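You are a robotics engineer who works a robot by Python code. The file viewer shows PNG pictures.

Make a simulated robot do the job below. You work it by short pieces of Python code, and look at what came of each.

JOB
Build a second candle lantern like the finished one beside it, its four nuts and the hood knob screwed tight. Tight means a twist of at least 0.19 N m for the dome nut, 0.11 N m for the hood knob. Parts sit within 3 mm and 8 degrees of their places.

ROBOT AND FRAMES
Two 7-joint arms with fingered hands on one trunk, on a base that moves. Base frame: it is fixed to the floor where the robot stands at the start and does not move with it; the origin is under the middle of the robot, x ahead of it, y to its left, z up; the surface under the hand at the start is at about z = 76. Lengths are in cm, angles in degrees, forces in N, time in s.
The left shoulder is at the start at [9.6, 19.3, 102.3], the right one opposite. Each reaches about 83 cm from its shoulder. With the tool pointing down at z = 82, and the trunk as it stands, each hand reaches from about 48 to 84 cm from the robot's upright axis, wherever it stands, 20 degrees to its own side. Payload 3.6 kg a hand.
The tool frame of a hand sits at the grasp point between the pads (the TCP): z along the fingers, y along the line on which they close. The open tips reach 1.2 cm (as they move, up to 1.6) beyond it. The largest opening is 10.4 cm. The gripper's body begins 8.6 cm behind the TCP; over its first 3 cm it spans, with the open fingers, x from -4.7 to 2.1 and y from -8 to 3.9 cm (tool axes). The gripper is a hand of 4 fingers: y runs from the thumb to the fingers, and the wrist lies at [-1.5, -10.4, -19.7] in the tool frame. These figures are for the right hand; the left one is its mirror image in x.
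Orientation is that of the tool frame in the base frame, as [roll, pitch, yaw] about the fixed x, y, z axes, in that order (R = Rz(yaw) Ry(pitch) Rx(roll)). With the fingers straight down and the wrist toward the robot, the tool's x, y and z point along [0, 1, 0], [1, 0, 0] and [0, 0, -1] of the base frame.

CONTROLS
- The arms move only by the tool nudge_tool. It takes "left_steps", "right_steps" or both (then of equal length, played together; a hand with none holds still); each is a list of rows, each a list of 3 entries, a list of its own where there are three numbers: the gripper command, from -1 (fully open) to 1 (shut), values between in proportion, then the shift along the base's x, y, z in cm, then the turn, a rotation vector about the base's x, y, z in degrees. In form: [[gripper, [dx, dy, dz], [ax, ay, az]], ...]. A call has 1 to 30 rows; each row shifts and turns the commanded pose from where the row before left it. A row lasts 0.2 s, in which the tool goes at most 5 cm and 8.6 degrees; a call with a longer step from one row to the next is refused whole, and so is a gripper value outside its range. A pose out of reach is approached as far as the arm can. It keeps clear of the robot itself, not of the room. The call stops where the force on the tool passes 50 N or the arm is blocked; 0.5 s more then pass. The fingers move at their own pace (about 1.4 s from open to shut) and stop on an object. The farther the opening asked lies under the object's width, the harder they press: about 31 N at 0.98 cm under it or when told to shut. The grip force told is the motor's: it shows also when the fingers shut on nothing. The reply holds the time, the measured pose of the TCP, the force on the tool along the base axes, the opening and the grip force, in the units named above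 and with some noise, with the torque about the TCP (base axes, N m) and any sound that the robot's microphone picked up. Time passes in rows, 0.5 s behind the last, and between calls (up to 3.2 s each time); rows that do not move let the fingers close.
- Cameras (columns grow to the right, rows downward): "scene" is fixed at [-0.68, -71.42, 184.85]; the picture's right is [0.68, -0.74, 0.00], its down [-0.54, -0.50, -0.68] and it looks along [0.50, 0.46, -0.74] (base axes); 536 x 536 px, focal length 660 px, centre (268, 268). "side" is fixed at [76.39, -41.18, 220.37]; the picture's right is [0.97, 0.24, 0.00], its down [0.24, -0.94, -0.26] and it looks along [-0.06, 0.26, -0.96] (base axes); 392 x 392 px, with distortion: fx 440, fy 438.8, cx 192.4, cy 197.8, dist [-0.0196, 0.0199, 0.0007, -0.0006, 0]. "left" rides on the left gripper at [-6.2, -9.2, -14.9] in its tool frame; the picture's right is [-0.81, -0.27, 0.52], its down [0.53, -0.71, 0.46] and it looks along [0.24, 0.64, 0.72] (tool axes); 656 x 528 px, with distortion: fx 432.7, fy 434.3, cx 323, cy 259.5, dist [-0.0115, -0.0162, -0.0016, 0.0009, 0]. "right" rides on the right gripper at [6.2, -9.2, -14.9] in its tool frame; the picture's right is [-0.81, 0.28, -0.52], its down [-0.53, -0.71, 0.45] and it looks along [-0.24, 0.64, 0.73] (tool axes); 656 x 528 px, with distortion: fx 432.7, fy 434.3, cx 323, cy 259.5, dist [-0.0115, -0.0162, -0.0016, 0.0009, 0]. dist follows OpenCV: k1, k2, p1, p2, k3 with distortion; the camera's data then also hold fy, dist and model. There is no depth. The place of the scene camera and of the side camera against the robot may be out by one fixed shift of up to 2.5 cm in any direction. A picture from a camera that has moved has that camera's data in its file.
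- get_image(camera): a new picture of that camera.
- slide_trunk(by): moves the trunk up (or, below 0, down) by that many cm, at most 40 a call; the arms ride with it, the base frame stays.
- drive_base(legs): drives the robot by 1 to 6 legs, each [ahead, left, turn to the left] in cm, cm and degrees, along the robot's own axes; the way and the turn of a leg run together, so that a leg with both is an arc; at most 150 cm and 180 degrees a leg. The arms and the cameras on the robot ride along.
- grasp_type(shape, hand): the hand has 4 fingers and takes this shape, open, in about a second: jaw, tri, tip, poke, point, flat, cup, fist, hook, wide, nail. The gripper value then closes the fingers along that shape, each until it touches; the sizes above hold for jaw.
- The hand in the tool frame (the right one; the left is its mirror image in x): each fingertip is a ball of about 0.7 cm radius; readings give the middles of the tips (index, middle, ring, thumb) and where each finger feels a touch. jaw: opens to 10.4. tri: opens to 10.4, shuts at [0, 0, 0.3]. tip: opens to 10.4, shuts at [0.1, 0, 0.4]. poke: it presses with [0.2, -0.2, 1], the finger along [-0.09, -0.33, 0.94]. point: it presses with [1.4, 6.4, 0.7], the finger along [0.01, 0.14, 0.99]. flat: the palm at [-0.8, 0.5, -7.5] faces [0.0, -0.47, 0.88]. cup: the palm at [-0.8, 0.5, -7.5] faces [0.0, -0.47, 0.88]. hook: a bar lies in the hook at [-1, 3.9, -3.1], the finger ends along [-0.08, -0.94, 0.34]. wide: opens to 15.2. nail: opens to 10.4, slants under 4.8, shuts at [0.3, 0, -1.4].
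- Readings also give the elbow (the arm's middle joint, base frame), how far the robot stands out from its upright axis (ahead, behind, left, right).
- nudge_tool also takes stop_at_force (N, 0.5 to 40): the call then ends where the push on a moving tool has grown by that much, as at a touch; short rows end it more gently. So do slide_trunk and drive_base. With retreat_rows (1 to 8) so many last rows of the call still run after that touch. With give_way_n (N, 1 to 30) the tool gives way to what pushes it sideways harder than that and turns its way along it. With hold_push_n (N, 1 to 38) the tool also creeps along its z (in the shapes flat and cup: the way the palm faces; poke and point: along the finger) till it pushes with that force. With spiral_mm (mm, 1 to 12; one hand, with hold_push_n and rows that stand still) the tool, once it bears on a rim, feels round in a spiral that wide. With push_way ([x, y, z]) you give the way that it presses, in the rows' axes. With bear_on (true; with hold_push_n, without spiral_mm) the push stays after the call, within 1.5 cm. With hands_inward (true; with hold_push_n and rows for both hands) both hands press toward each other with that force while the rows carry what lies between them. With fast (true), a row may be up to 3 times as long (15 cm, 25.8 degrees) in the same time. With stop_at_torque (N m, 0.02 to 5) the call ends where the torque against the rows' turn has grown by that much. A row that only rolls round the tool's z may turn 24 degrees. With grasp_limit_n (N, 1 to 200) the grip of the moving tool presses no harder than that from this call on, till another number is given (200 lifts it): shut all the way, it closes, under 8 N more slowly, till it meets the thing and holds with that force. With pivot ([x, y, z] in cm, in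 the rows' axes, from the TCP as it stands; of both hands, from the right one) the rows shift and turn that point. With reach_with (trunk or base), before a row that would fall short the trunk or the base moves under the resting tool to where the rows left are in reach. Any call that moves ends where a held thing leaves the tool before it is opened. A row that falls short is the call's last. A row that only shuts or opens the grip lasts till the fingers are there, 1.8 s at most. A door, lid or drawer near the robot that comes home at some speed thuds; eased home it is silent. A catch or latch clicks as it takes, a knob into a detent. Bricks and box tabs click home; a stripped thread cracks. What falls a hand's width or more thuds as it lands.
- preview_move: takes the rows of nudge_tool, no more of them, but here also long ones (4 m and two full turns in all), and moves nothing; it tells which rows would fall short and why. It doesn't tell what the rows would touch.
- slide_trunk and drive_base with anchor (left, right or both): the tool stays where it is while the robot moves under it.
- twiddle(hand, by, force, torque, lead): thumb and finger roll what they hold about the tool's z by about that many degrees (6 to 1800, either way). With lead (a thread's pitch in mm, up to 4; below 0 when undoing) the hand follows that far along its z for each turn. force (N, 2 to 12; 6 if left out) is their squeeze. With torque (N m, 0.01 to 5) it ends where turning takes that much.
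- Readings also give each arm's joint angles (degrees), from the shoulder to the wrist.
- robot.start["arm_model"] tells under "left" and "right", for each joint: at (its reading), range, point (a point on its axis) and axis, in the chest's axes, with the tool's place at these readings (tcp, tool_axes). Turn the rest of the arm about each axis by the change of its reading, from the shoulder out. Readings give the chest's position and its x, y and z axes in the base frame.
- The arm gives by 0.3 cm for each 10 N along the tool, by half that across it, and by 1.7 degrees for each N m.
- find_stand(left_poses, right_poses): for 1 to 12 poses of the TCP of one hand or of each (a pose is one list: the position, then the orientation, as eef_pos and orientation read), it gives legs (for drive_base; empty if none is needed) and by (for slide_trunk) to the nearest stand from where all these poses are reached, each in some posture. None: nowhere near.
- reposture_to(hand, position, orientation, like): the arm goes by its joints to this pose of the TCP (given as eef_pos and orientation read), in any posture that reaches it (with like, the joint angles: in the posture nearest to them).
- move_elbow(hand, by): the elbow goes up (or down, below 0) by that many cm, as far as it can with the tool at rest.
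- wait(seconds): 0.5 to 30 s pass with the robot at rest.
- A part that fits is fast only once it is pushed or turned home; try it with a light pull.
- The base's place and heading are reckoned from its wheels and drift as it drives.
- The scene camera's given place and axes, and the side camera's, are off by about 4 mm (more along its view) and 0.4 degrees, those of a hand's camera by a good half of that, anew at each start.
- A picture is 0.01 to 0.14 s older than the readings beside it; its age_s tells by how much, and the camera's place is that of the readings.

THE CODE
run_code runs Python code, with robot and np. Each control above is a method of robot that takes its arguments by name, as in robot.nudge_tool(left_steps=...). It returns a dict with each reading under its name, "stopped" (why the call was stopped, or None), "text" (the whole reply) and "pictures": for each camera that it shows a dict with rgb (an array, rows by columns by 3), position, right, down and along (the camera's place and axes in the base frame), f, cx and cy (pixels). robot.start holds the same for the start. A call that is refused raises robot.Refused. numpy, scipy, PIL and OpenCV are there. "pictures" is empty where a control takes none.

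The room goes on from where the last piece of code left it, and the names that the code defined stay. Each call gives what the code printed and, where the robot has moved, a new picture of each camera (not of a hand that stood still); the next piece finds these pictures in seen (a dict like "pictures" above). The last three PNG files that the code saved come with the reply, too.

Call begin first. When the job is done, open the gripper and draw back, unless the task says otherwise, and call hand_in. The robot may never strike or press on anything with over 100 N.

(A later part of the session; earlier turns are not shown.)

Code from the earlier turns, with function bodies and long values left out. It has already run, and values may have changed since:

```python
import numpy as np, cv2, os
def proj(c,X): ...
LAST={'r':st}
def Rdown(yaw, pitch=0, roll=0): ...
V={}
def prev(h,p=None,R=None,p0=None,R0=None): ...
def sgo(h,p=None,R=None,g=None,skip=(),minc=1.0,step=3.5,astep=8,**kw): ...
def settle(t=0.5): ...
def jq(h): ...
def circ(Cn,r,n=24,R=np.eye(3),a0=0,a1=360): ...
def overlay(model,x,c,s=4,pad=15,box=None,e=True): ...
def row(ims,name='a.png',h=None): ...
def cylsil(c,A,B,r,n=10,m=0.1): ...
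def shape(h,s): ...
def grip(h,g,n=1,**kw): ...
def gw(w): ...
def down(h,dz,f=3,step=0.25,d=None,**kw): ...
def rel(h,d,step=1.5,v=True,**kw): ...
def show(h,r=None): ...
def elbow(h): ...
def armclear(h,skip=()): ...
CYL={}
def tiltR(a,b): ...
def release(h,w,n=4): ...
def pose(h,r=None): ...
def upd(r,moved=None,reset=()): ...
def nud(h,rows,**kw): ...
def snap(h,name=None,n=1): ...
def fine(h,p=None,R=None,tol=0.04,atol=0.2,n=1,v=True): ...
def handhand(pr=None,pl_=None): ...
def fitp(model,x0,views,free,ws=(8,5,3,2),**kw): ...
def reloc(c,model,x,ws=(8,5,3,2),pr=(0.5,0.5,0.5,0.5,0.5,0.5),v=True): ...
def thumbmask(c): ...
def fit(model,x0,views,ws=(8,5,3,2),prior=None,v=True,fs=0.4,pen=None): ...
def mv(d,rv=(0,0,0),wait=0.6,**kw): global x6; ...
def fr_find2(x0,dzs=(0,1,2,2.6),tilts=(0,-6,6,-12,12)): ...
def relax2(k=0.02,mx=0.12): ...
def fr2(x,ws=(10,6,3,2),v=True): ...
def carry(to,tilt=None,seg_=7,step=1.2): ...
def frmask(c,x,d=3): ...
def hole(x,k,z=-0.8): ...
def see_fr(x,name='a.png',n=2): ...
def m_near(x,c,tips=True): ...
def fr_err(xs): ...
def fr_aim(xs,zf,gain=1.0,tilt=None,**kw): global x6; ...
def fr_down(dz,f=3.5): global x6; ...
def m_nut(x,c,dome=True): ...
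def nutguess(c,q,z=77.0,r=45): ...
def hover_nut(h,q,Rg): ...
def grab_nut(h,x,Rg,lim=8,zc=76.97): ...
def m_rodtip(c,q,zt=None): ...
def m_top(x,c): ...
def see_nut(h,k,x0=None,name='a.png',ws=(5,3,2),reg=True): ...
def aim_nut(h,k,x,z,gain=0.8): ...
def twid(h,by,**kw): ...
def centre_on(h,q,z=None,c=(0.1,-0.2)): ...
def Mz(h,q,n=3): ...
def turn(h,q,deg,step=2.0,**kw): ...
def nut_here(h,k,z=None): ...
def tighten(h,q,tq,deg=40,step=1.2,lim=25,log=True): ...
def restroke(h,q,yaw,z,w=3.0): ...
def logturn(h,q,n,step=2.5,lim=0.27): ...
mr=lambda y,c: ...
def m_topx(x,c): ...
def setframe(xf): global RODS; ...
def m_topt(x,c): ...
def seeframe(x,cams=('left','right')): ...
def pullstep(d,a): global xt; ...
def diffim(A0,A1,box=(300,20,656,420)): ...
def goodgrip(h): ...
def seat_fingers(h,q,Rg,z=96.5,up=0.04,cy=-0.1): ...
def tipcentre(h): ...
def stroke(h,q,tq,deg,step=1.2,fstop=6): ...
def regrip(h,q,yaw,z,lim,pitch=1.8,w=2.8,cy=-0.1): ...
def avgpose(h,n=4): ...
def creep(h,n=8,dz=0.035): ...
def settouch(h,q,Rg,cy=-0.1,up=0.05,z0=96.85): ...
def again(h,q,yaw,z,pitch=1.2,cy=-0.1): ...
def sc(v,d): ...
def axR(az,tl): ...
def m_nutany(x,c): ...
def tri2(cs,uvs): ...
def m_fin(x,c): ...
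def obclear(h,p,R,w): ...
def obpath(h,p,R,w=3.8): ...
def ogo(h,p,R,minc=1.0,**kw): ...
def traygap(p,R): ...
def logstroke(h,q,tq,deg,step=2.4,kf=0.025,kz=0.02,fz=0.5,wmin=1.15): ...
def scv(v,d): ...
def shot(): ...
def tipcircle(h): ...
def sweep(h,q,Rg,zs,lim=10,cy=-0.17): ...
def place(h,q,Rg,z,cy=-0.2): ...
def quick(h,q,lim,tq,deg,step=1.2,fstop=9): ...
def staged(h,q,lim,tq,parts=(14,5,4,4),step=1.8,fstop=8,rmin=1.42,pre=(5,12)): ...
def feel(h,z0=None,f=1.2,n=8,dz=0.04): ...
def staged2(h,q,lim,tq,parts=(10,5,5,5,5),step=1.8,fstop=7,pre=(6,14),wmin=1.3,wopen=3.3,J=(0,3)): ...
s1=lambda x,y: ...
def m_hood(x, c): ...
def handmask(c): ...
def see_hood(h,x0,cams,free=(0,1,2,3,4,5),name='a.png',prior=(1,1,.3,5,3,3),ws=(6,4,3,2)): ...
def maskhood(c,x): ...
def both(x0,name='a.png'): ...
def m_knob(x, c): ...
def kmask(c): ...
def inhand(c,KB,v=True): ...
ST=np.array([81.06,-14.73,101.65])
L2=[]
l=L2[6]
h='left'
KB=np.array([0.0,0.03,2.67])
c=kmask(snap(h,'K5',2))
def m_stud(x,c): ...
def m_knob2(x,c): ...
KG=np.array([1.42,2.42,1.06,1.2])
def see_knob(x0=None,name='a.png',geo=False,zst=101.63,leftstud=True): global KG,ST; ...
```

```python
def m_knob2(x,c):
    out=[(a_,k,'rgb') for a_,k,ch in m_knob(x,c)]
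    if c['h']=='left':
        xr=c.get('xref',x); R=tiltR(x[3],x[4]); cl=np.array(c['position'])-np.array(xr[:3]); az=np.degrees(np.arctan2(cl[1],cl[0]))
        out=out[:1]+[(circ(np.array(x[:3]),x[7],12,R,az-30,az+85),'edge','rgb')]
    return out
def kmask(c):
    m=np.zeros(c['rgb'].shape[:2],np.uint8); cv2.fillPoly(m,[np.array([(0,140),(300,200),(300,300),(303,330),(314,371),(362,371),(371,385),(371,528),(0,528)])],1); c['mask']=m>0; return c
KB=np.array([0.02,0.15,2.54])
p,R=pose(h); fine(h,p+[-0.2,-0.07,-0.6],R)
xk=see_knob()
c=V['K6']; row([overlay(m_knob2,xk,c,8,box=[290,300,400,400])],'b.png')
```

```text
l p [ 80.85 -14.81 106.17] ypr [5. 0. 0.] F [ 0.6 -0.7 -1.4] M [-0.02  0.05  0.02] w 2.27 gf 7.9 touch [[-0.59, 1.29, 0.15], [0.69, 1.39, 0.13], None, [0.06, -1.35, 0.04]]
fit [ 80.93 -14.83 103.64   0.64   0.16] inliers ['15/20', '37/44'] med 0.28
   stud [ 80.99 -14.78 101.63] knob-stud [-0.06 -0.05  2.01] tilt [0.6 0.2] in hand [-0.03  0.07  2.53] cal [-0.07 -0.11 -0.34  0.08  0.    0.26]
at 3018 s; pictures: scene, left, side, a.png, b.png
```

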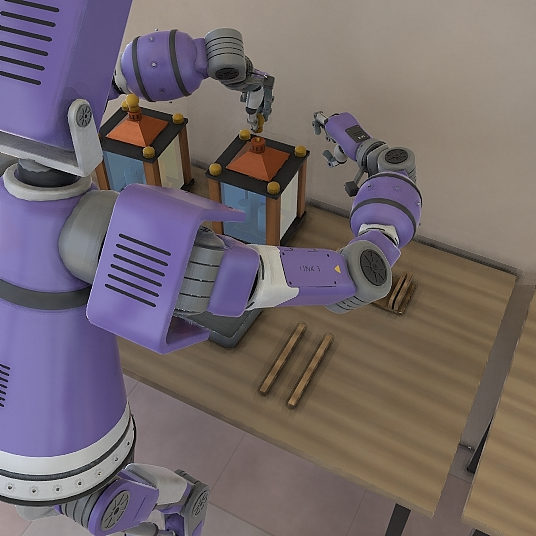

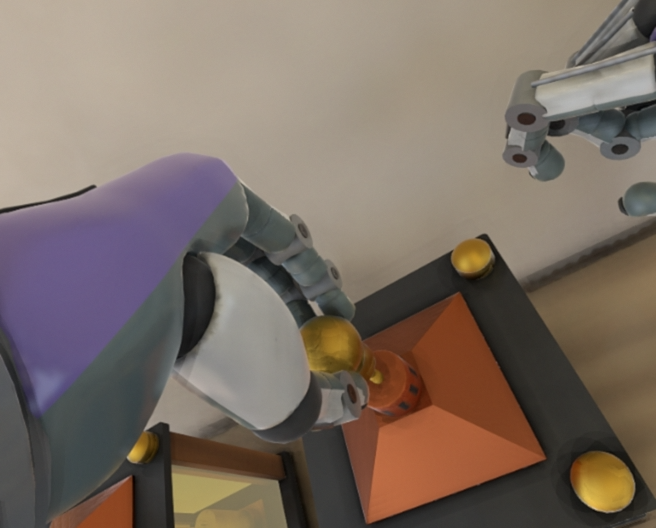

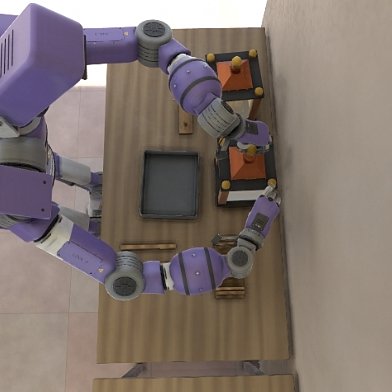

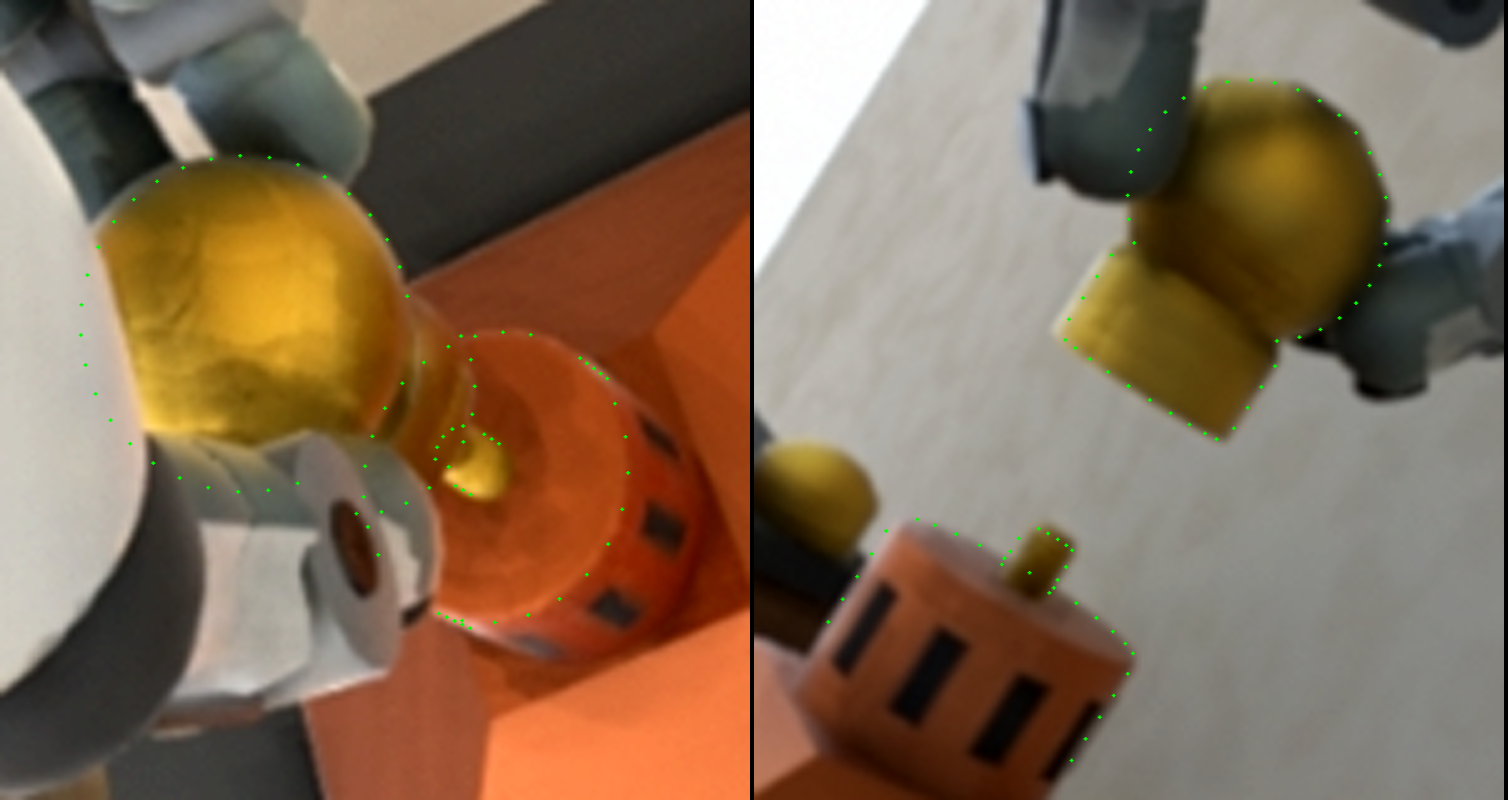

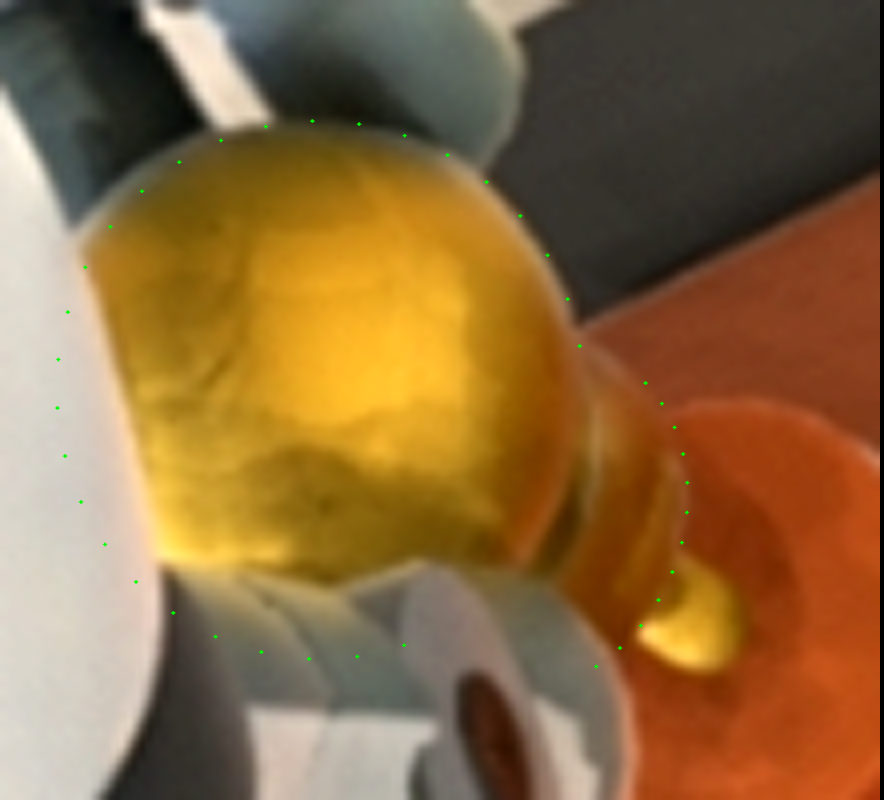

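```python
KB=np.array([-0.02,0.09,2.53]); p,R=pose(h); fine(h,p+[0.05,0.05,-1.65],R)
xk=see_knob(leftstud=False)
```

```text
l p [ 80.9  -14.75 104.51] ypr [5.  0.1 0. ] F [ 0.9  0.6 -1.1] M [0.01 0.02 0.  ] w 2.27 gf 7.6 touch [[-0.62, 1.29, 0.13], [0.77, 1.42, 0.14], None, [0.01, -1.34, -0.05]]
fit [ 80.91 -14.81 102.11   0.55  -0.11] inliers ['20/21', '38/45'] med 0.23
   stud [ 80.99 -14.78 101.63] knob-stud [-0.08 -0.03  0.48] tilt [ 0.6 -0.1] in hand [-0.06  0.    2.4 ] cal [-0.08 -0.11 -0.33  0.06 -0.01  0.26]
at 3019 s; pictures: scene, left, side, a.png
```

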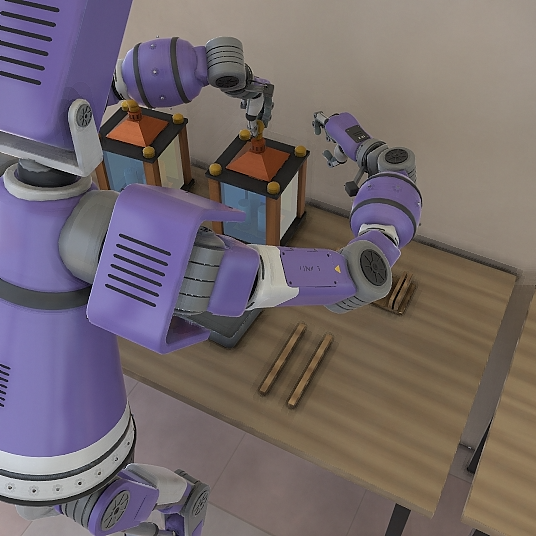

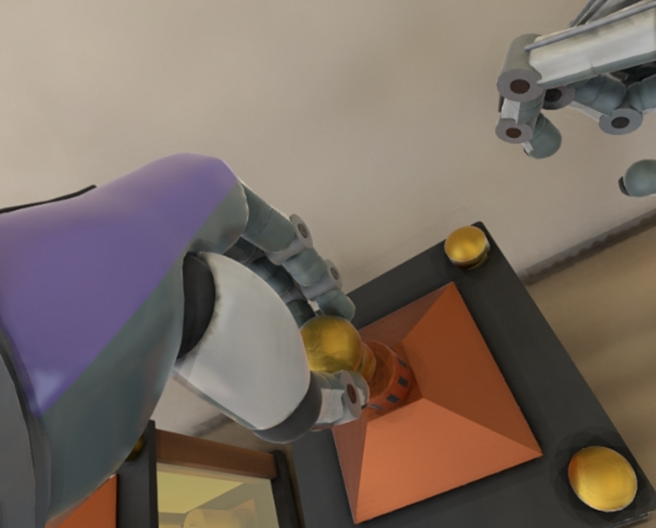

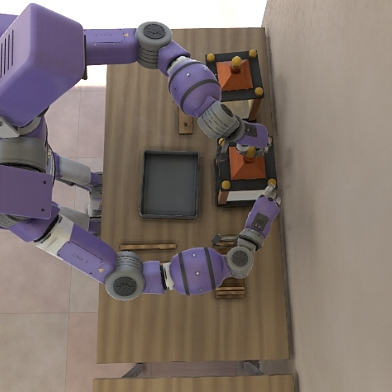

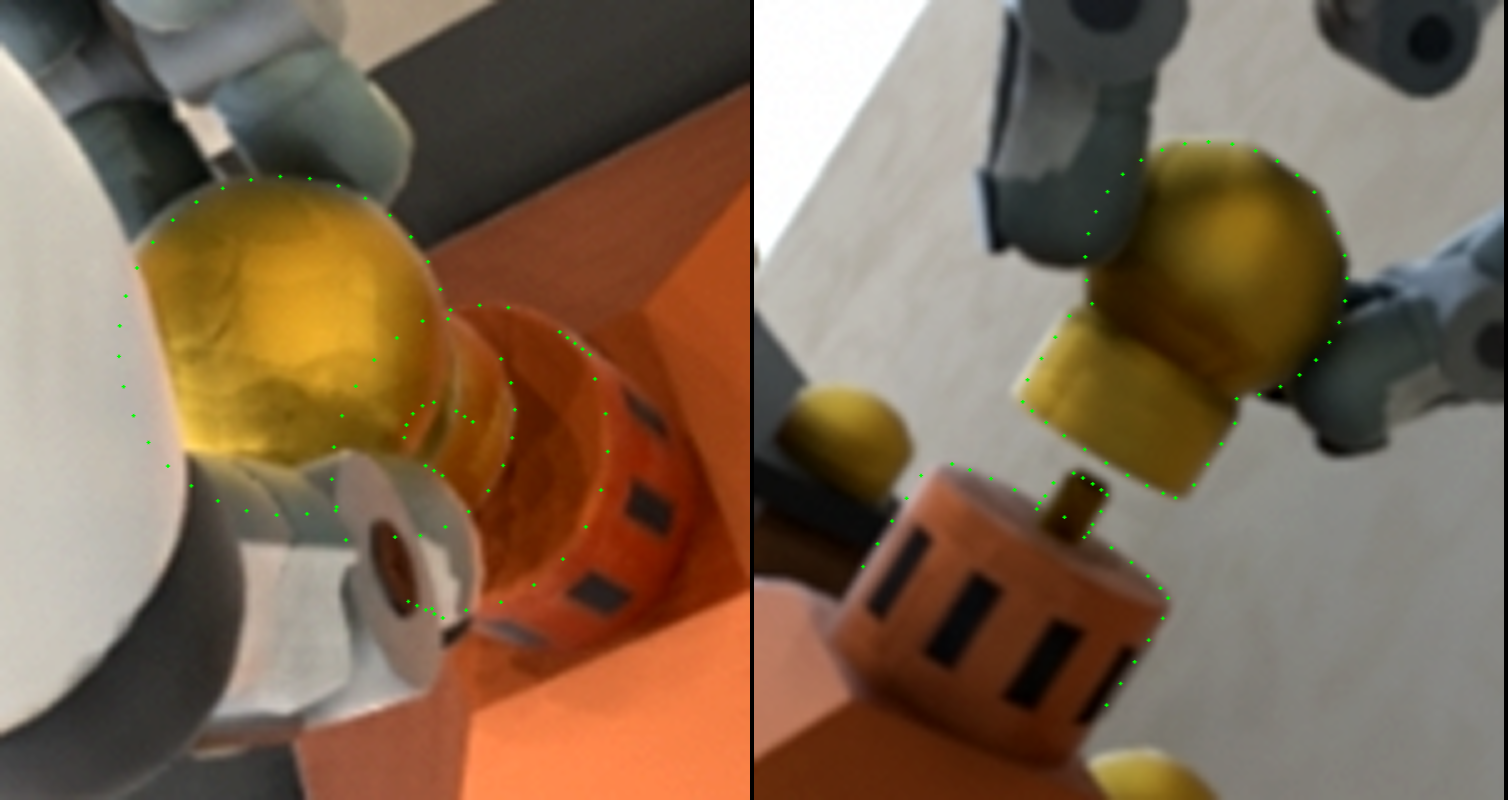

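```python
p,R=pose(h); fine(h,p+[0.07,0.02,-0.3],R,v=False)
feel(h,None,f=0.2,n=12,dz=0.08); show(h)
KB=np.array([-0.04,0.04,2.45]); xk=see_knob(leftstud=False)
```

```text
z 104.14 104.09 Fz -1.4 [[-0.69, 1.17, 0.22], [0.8, 1.45, 0.29], None, [-0.09, -1.29, 0.01]]
   z 104.06 104.04 Fz -1.3 [[-0.79, 1.17, 0.2], [0.76, 1.38, 0.3], None, [-0.03, -1.3, 0.04]]
   z 104.0 104.05 Fz -1.3 [[-0.78, 1.26, 0.17], [0.8, 1.39, 0.27], None, [-0.01, -1.29, 0.02]]
   z 103.94 104.01 Fz -1.0 [[-0.71, 1.25, 0.13], [0.83, 1.39, 0.37], None, [-0.1, -1.22, 0.19]]
   z 103.86 103.87 Fz -1.2 [[-0.75, 1.22, 0.22], [0.82, 1.41, 0.25], None, [0.01, -1.35, -0.03]]
   z 103.79 103.83 Fz -1.4 [[-0.7, 1.25, 0.16], [0.78, 1.37, 0.31], None, [0.0, -1.24, 0.15]]
   z 103.72 103.74 Fz -1.6 [[-0.73, 1.22, 0.27], [0.74, 1.32, 0.17], None, [0.05, -1.3, 0.05]]
   z 103.66 103.7 Fz -0.8 [[-0.64, 1.12, 0.24], [0.78, 1.27, 0.23], None, [-0.01, -1.28, -0.02]]
   z 103.59 103.64 Fz -0.1 [[-0.65, 1.22, 0.26], [0.75, 1.29, 0.25], None, [0.01, -1.26, -0.02]]
   z 103.52 103.54 Fz 0.8 [[-0.73, 1.07, 0.19], [0.7, 1.27, 0.25], None, [-0.03, -1.28, 0.03]]
l p [ 80.93 -14.73 103.52] ypr [ 5.   0.1 -0. ] F [-0.9 -0.9  0.8] M [0.02 0.   0.01] w 1.75 gf 7.7 touch [[-0.73, 1.07, 0.19], [0.7, 1.27, 0.25], None, [-0.03, -1.28, 0.03]]
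fit [ 81.13 -14.68 100.97  -3.77  -1.01] inliers ['16/18', '30/38'] med 0.44
   stud [ 80.99 -14.78 101.63] knob-stud [ 0.14  0.1  -0.66] tilt [-3.8 -1. ] in hand [0.04 0.2  2.55] cal [-0.02 -0.17 -0.32  0.03 -0.04  0.29]
at 3029 s; pictures: scene, left, side, a.png
```

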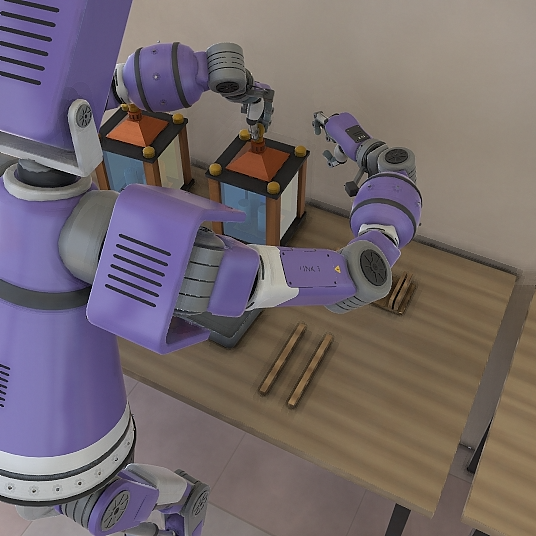

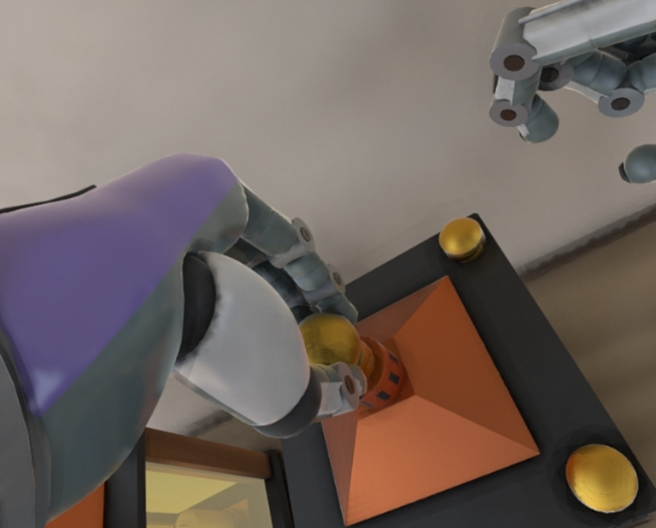

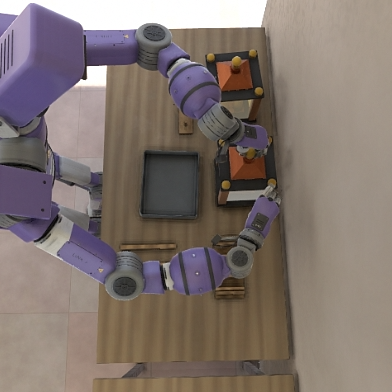

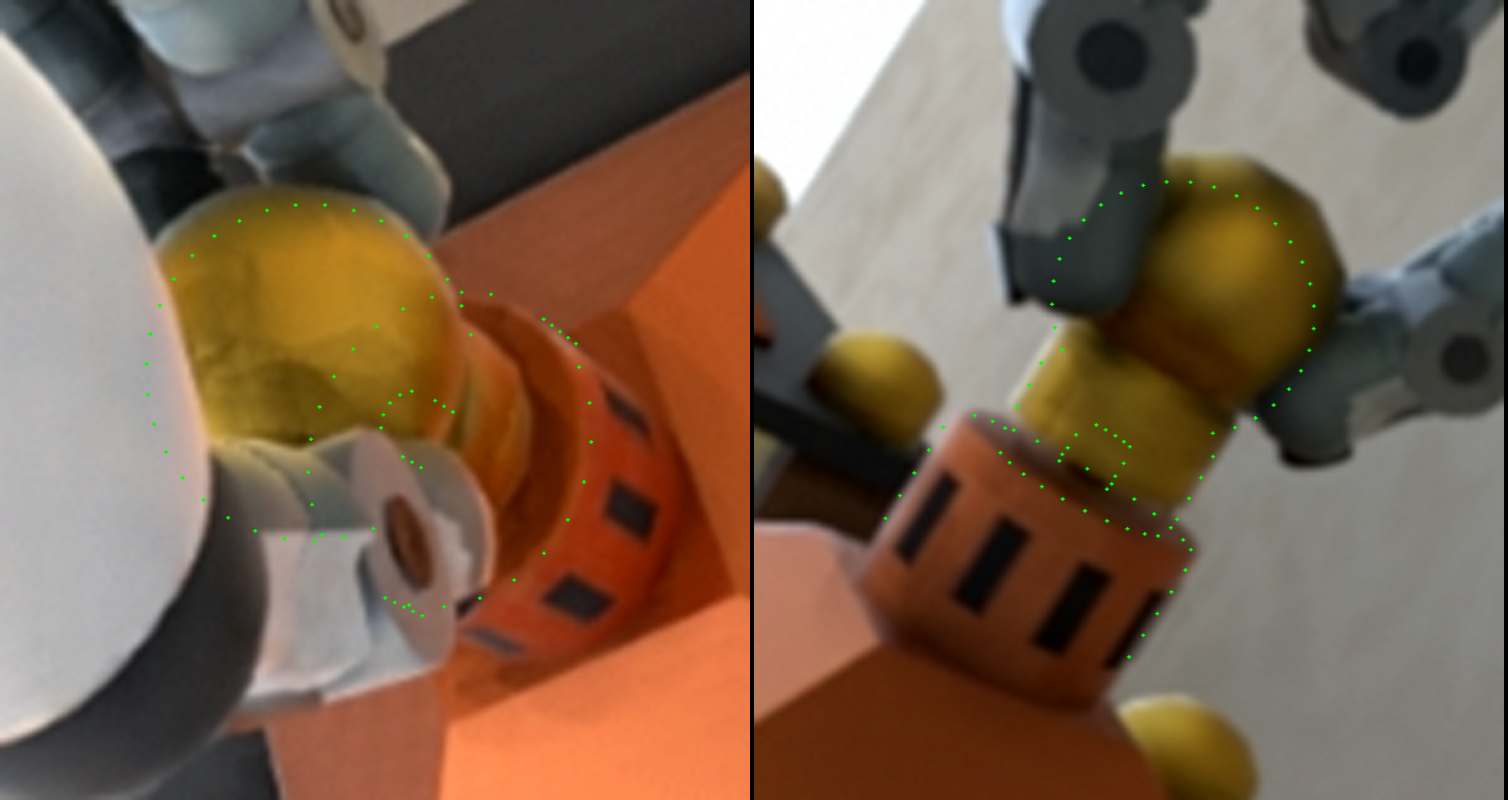

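```python
xk=see_knob(x0=np.r_[ST+[0,0,-0.3],0,0],leftstud=False); print(LAST['r']['left_fingertips'],tipcentre(h),jq(h))
for y in (-30,-60,-90,-110):
    print(y,prev(h,pose(h)[0],Rdown(y))[:60].replace('\n',' '),handhand(pl_=(pose(h)[0],Rdown(y))))
```

```text
fit [ 81.06 -14.79 101.3   -2.46  -0.97] inliers ['16/21', '30/41'] med 0.58
   stud [ 80.99 -14.78 101.63] knob-stud [ 0.07 -0.01 -0.33] tilt [-2.5 -1. ] in hand [-0.07  0.12  2.22] cal [-0.06 -0.1  -0.31  0.07 -0.02  0.26]
[[-0.97, 1.44, 0.32], [0.76, 1.55, 0.28], [2.58, -0.44, -6.45], [-0.13, -1.48, 0.19]] (array([-0.02,  0.13]), array([ 81.06, -14.74])) [ 94.7  14.8 -74.2  80.6  40.7 -84.6  66.2]
-30 every row is in reach left fingertips at the last pose, as n 6.5
-60 every row is in reach left fingertips at the last pose, as n 6.0
-90 every row is in reach left fingertips at the last pose, as n 6.0
-110 left hand would fall short: row 6 (row 6: the arm is stretch 6.2
at 3029 s; pictures: scene, side, a.png
```

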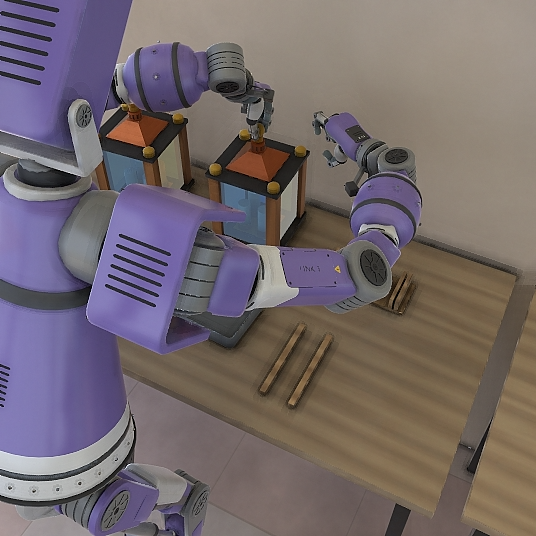

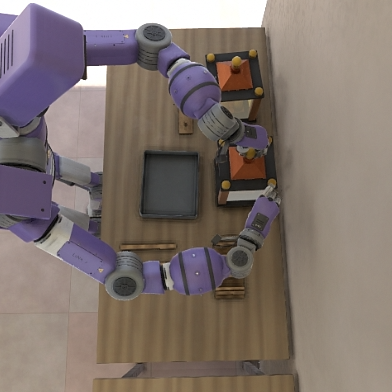

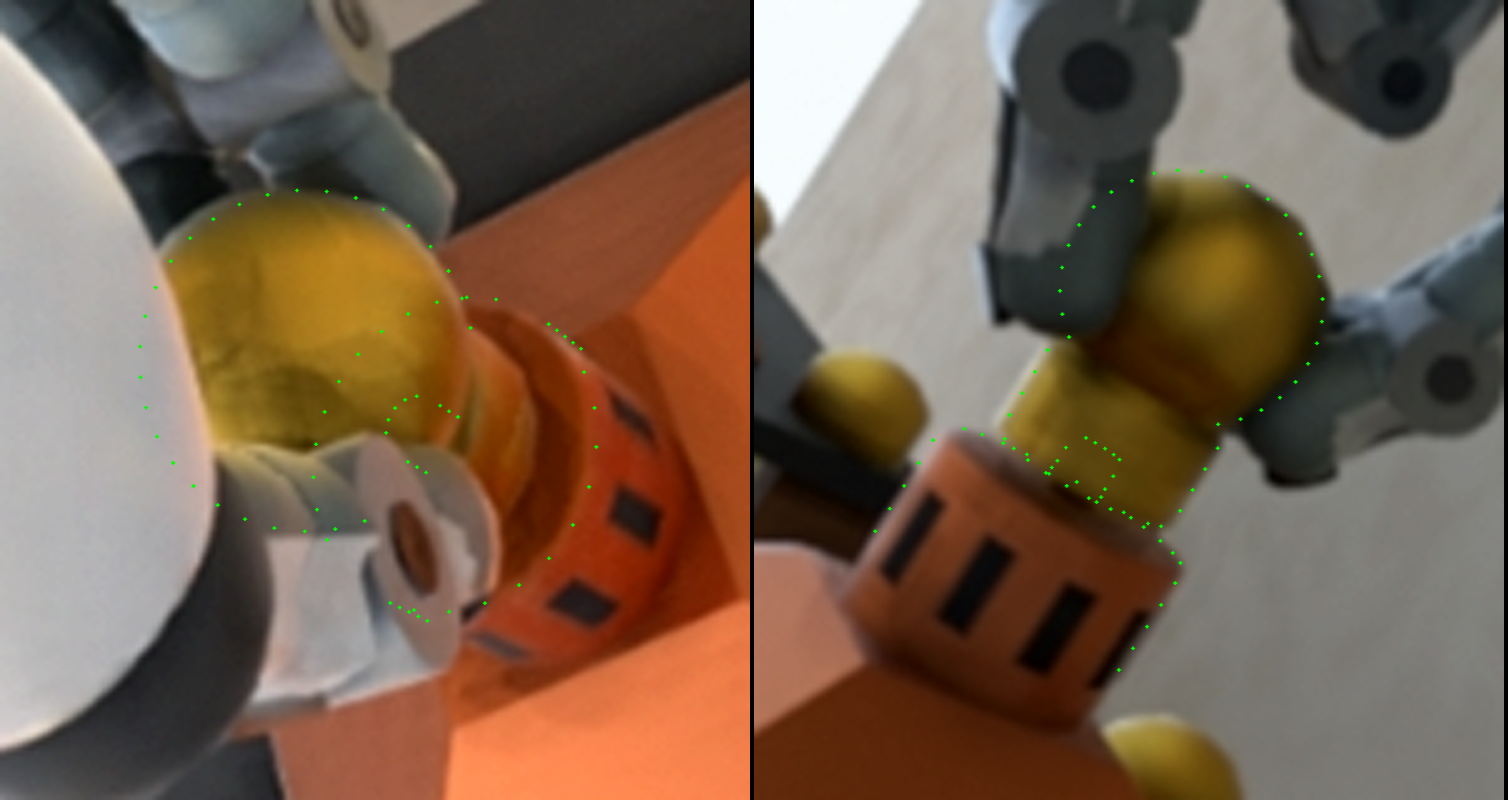

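```python
qK=np.array([81.02,-14.76])
for i in range(3):
    r=turn(h,qK,-28,2.8,stop_at_force=4); show(h)
    if r['stopped']: break
print(jq(h),armclear(h)); settle(); xk=see_knob(x0=np.r_[ST+[0,0,-0.35],0,0],leftstud=False)
```

```text
l p [ 80.95 -14.69 103.52] ypr [-23.    0.1  -0. ] F [-1.4 -0.5 -1.7] M [-0.02  0.01  0.04] w 1.58 gf 7.8 touch [[-0.71, 1.05, 0.23], [0.74, 1.21, 0.21], None, [-0.01, -1.26, 0.02]]
l p [ 80.98 -14.67 103.5 ] ypr [-50.9   0.1   0. ] F [-0.9 -0.2 -0.9] M [-0.03  0.02  0.01] w 1.58 gf 7.5 touch [[-0.73, 1.11, 0.22], [0.69, 1.23, 0.23], None, [-0.01, -1.27, 0.01]]
l p [ 81.   -14.66 103.49] ypr [-78.9   0.1   0. ] F [-1.1  1.2 -2.2] M [-0.04  0.02  0.01] w 1.49 gf 8.1 touch [[-0.61, 1.14, 0.19], [0.74, 1.19, 0.18], None, [0.04, -1.31, -0.11]]
[ 94.8  13.2 -63.4  51.5  91.7 -73.6 -47.9] (13.4, 'wall')
fit [ 80.94 -14.66 101.36   1.65  -1.53] inliers ['19/20', '20/37'] med 0.51
   stud [ 80.99 -14.78 101.63] knob-stud [-0.05  0.12 -0.27] tilt [ 1.6 -1.5] in hand [-0.06 -0.02  2.13] cal [-0.04 -0.15 -0.3   0.04 -0.04  0.31]
at 3037 s; pictures: scene, left, side, a.png
```

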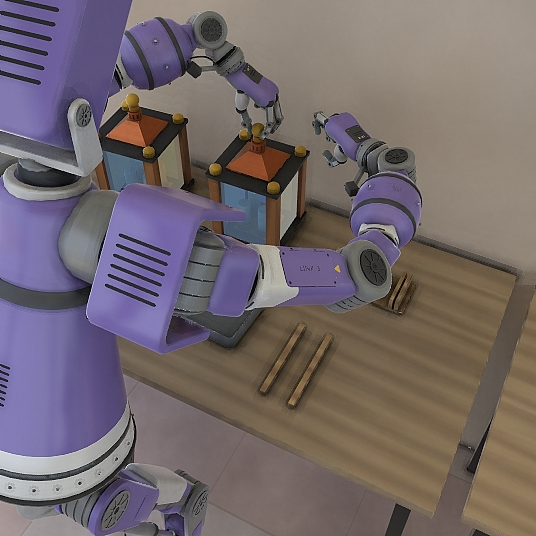

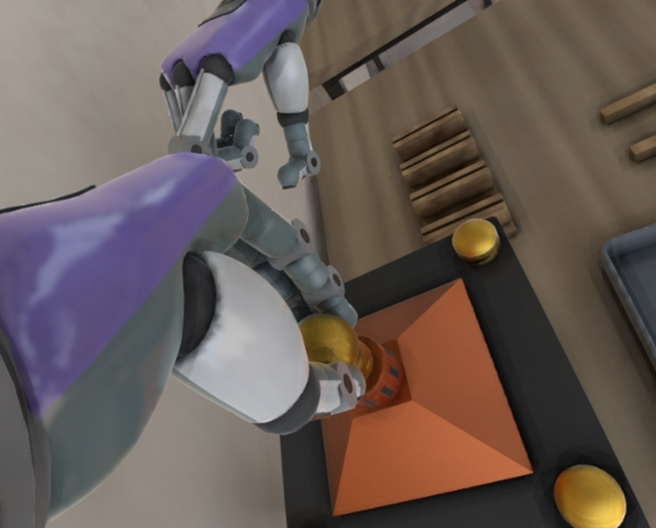

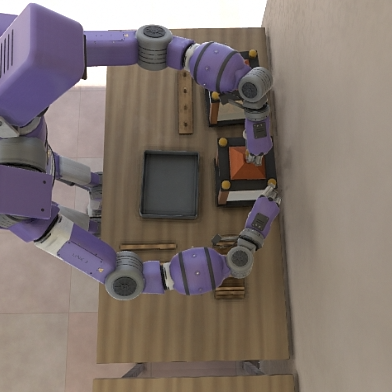

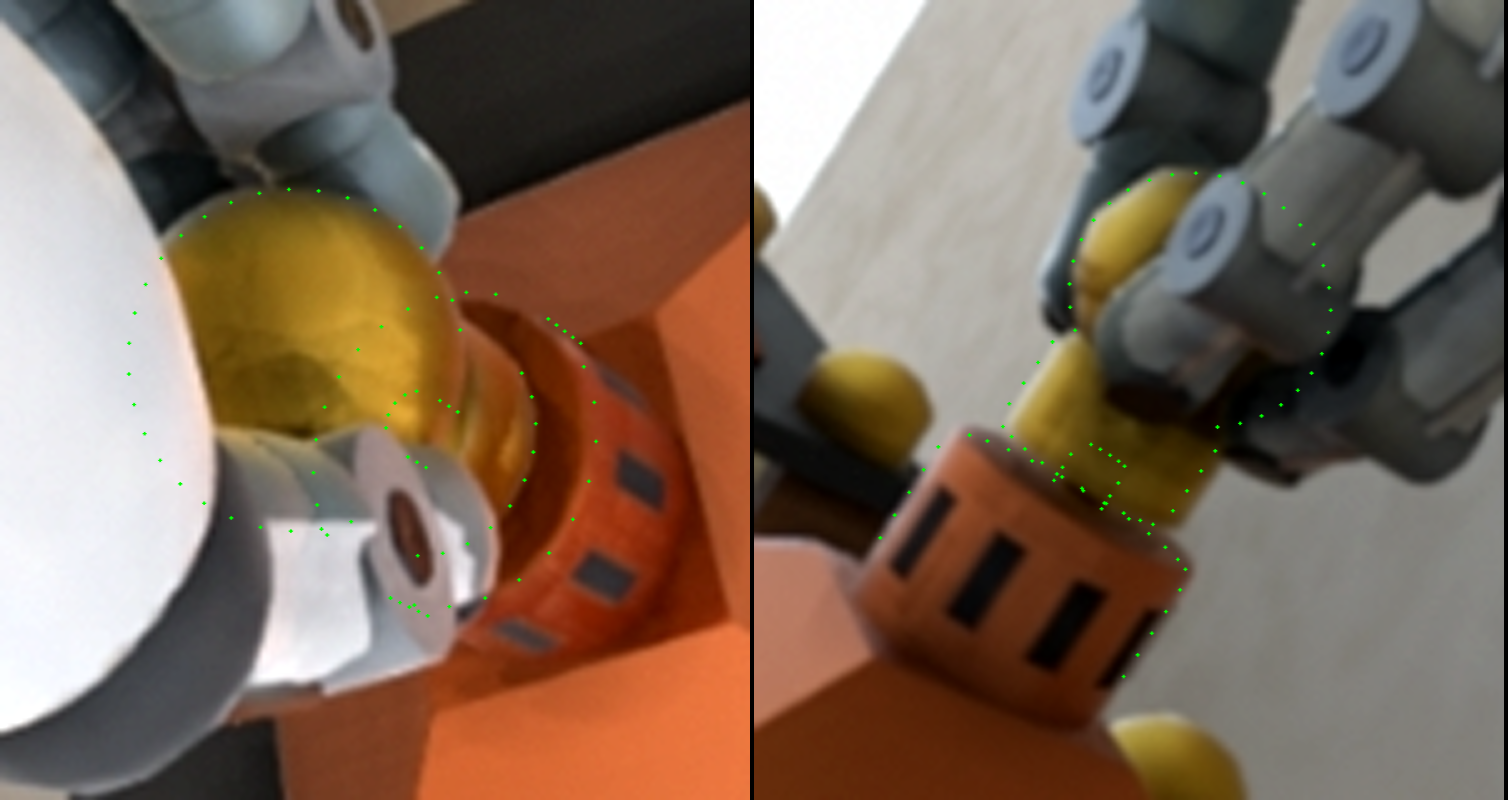

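```python
settle(1.0); show(h); release(h,3.6,8)
xk=see_knob(x0=np.r_[ST+[0,0,-0.35],0,0],leftstud=False)
```

```text
l p [ 81.   -14.66 103.49] ypr [-78.9   0.1   0. ] F [-0.2  0.3 -2.3] M [-0.01  0.01  0.03] w 1.49 gf 8.0 touch [[-0.58, 1.1, 0.23], [0.7, 1.21, 0.13], None, [-0.08, -1.28, -0.08]]
l p [ 81.   -14.66 103.49] ypr [-78.9   0.1   0. ] F [-0.  -0.   0.2] M [-0.01  0.01  0.02] w 3.63 gf 0.1 
fit [ 81.02 -14.88 101.29  -2.28   0.49] inliers ['16/22', '32/43'] med 0.54
   stud [ 80.99 -14.78 101.63] knob-stud [ 0.03 -0.1  -0.34] tilt [-2.3  0.5] in hand [-0.02  0.22  2.2 ] cal [-0.06 -0.1  -0.29  0.08 -0.02  0.24]
at 3041 s; pictures: scene, left, side, a.png
```

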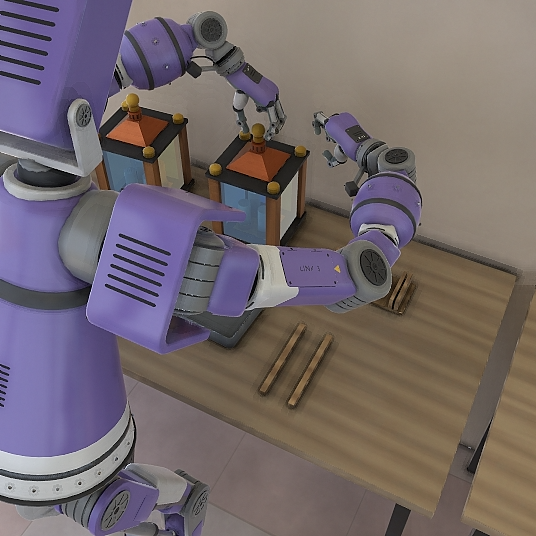

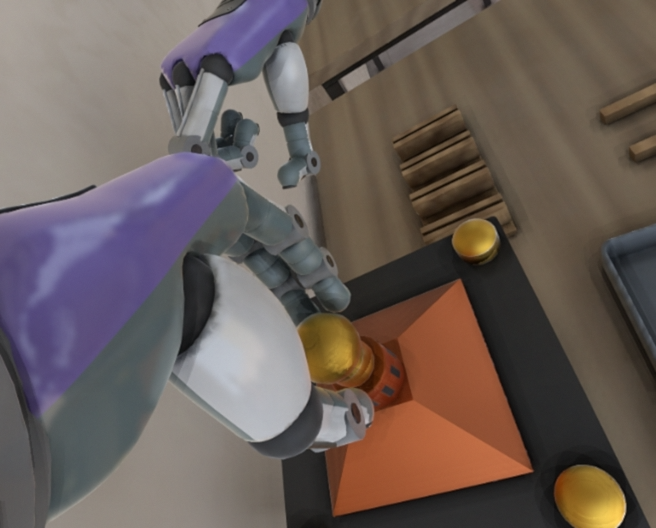

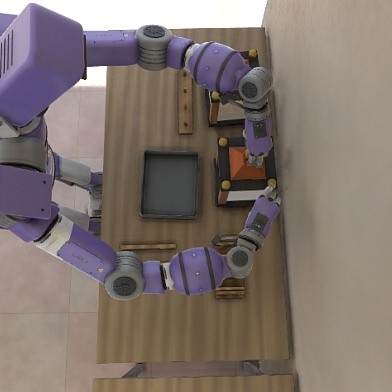

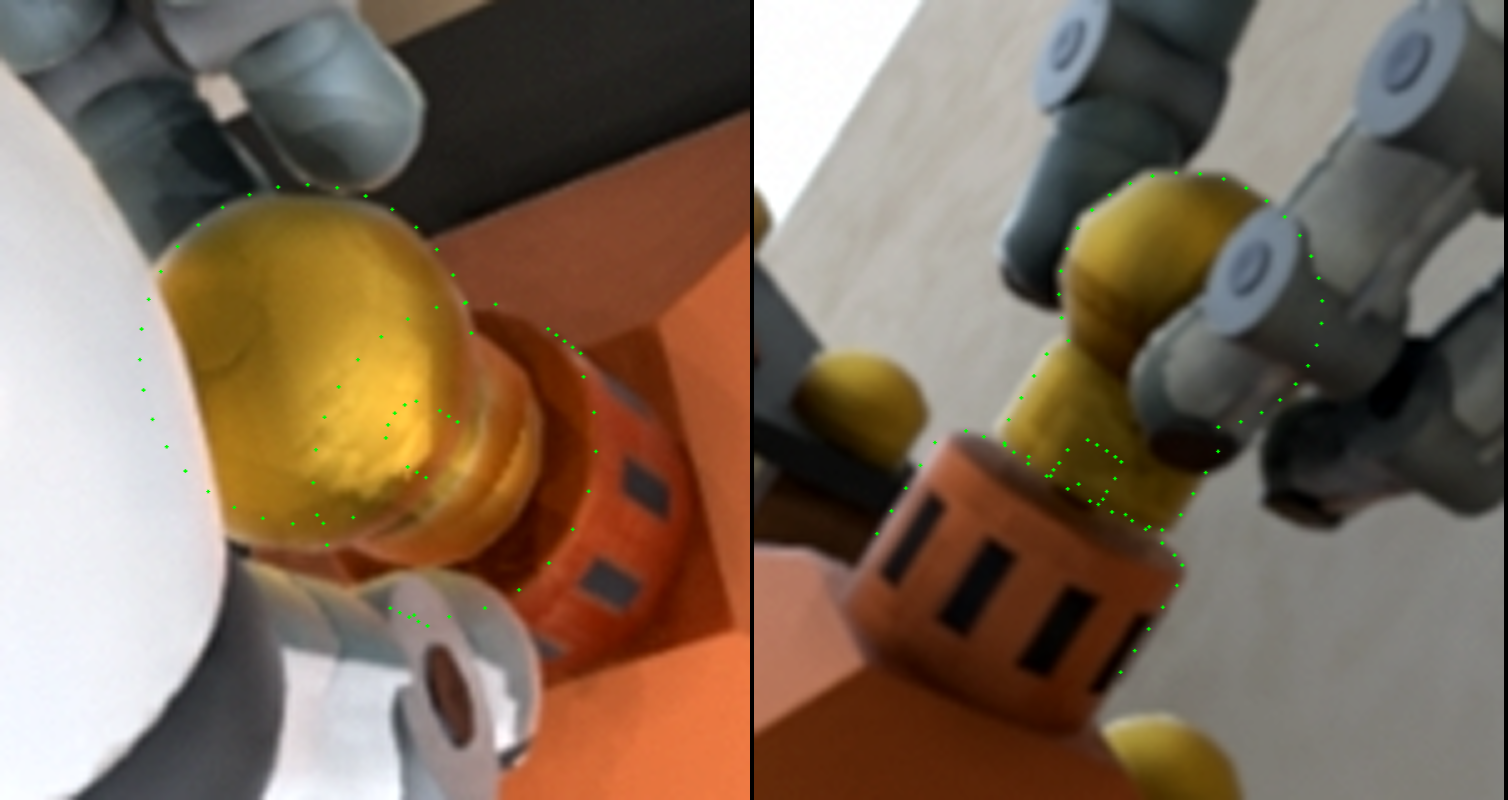

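```python
release(h,4.2,2); rel(h,[0,0,2.0],v=False,stop_at_force=2); rel(h,[0,0,3.0],v=False)
CYL['knob']=(81.0,-14.78,1.45,105.1)
sgo(h,[81,-14.75,109],Rdown(-15),minc=0.5,astep=6); print(jq(h),armclear(h))
print(handhand()); shape(h,'tip'); nud(h,[[gw(4.0),[0,0,0],[0,0,0]]]*8); show(h); print(LAST['r']['left_fingertips'])
Rg=Rdown(-15); qK=np.array([81.02,-14.76]); t=np.r_[qK,104.3]-np.r_[(Rg@np.array([-0.07,0.0,0]))[:2],0]
fine(h,t+[0,0,3.2],Rg,v=False); down(h,3.2,f=1.8,step=0.3); fine(h,t,Rg)
KB=np.array([-0.07,0,3.0]); xk=see_knob(x0=np.r_[ST+[0,0,-0.35],0,0],leftstud=False)
```

```text
l p [ 81.   -14.66 103.49] ypr [-78.9   0.1   0. ] F [ 0.1  0.4 -0.2] M [ 0.01 -0.    0.  ] w 4.25 gf 0.0 
l p [ 80.97 -14.75 109.  ] ypr [-14.9   0.   -0.1] F [ 0.4 -0.5  0.4] M [0.01 0.01 0.01] w 4.25 gf 0.0 
[101.8  19.9 -74.4  82.3  55.5 -75.8  46.3] (21.3, 'finknob')
8.1
l p [ 80.97 -14.75 109.  ] ypr [-14.9   0.   -0.1] F [-0.1 -0.3  0. ] M [0.   0.01 0.  ] w 3.82 gf 0.1 
[[0.01, 2.68, 0.38], [0.89, -0.34, -4.73], [2.5, -0.69, -5.51], [-0.01, -2.86, 0.35]]
l p [ 81.03 -14.67 104.29] ypr [-14.9  -0.1  -0. ] F [0.2 0.1 0.2] M [-0.01  0.    0.05] w 3.82 gf 0.1 
l p [ 81.03 -14.67 104.29] ypr [-14.9  -0.1  -0. ] F [0.2 0.1 0.2] M [-0.01  0.    0.05] w 3.82 gf 0.1 
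fit [ 81.   -14.89 101.27   0.35  -0.13] inliers ['17/25', '41/45'] med 0.37
   stud [ 80.99 -14.78 101.63] knob-stud [ 0.01 -0.11 -0.36] tilt [ 0.4 -0.1] in hand [-0.21  0.04  3.01] cal [-0.07 -0.1  -0.28  0.06 -0.03  0.28]
at 3055 s; pictures: scene, left, side, a.png
```

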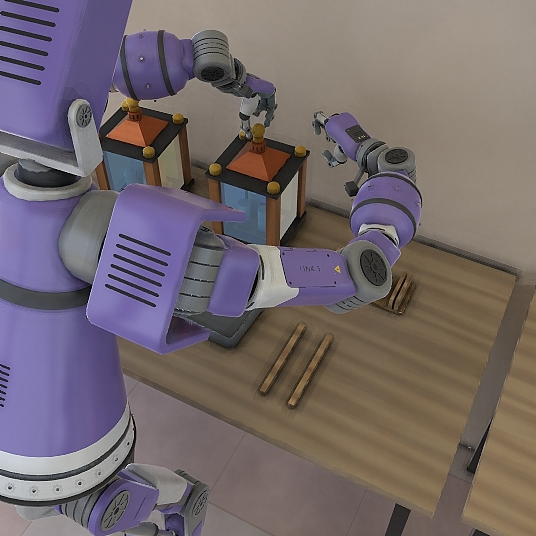

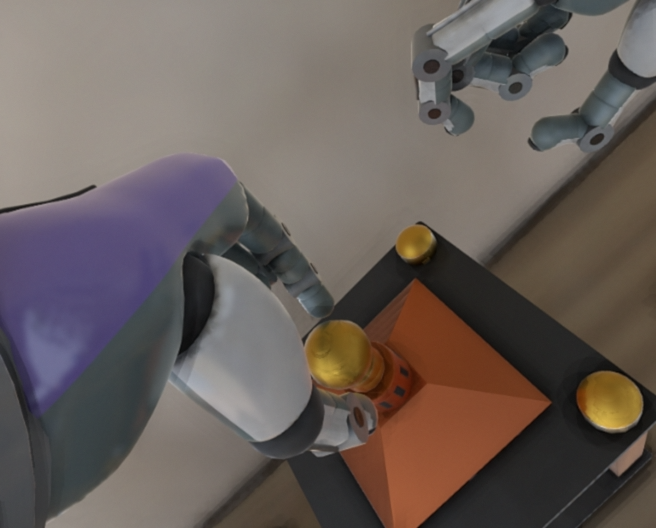

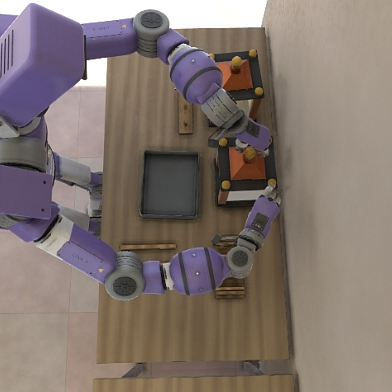

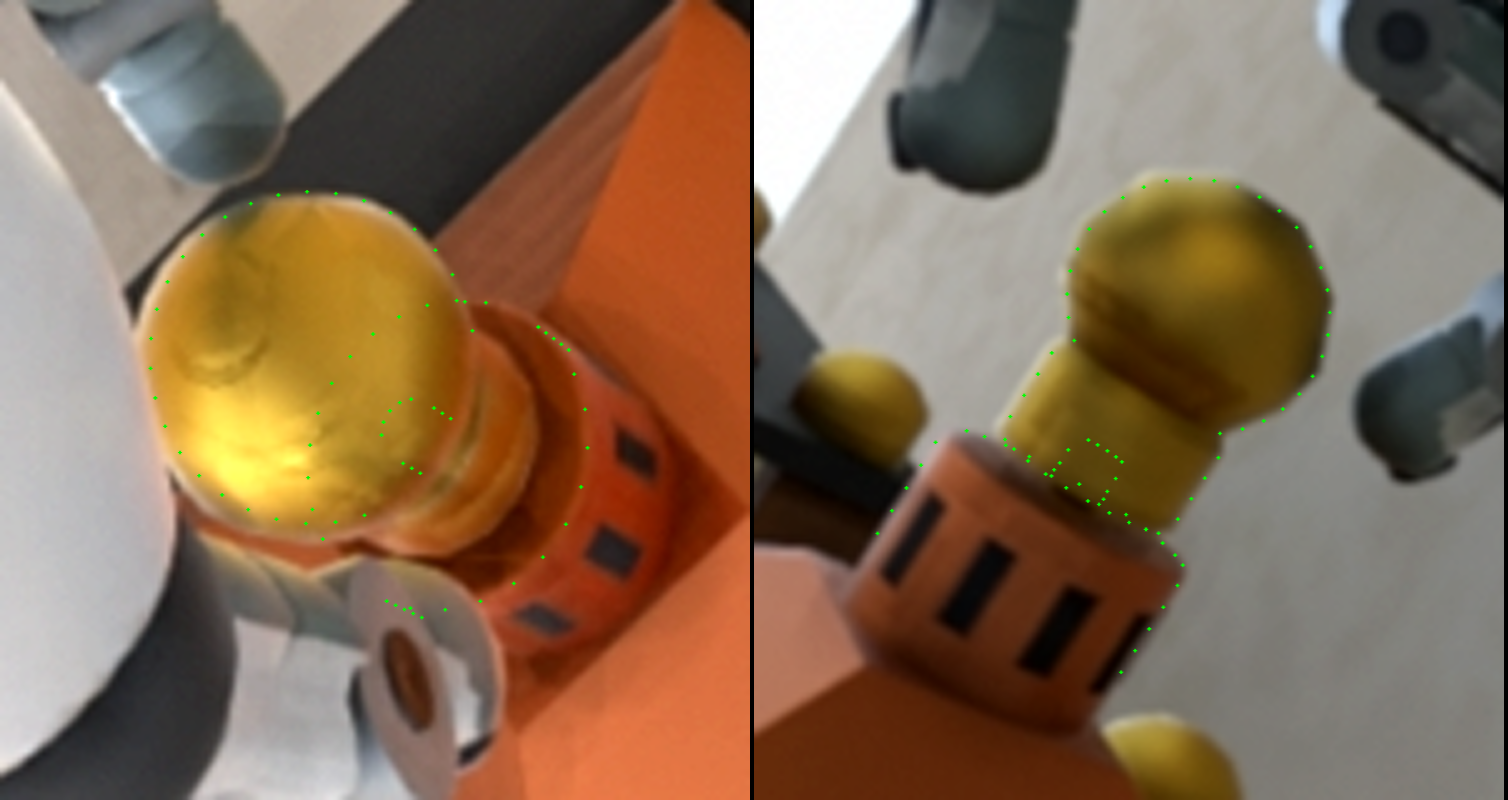

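```python
p,R=pose(h); fine(h,p+R@np.array([-0.16,0.05,0.1]),R)
grip(h,1.0,grasp_limit_n=5); r=settle(1.0); show(h); print([r['left_fingertips'][j] for j in (0,3)])
xk=see_knob(x0=np.r_[ST+[0,0,-0.35],0,0],leftstud=False)
```

```text
l p [ 81.02 -14.84 104.22] ypr [-14.9  -0.1  -0. ] F [ 0.1 -0.9 -0.6] M [ 0.01 -0.    0.01] w 3.82 gf 0.1 
l p [ 81.   -14.89 104.26] ypr [-14.9  -0.1  -0. ] F [ 1.2 -0.3  1.2] M [-0.01 -0.03  0.  ] w 2.51 gf 5.4 touch [[0.02, 1.44, 0.43], None, None, [0.11, -1.48, 0.48]]
[[-0.01, 1.9, 0.41], [0.01, -2.07, 0.28]]
fit [ 81.   -14.91 101.28  -0.44  -0.08] inliers ['13/23', '40/46'] med 0.43
   stud [ 80.99 -14.78 101.63] knob-stud [ 0.01 -0.13 -0.35] tilt [-0.4 -0.1] in hand [-0.02  0.01  2.98] cal [-0.07 -0.09 -0.27  0.06 -0.03  0.28]
at 3058 s; pictures: scene, left, side, a.png
```

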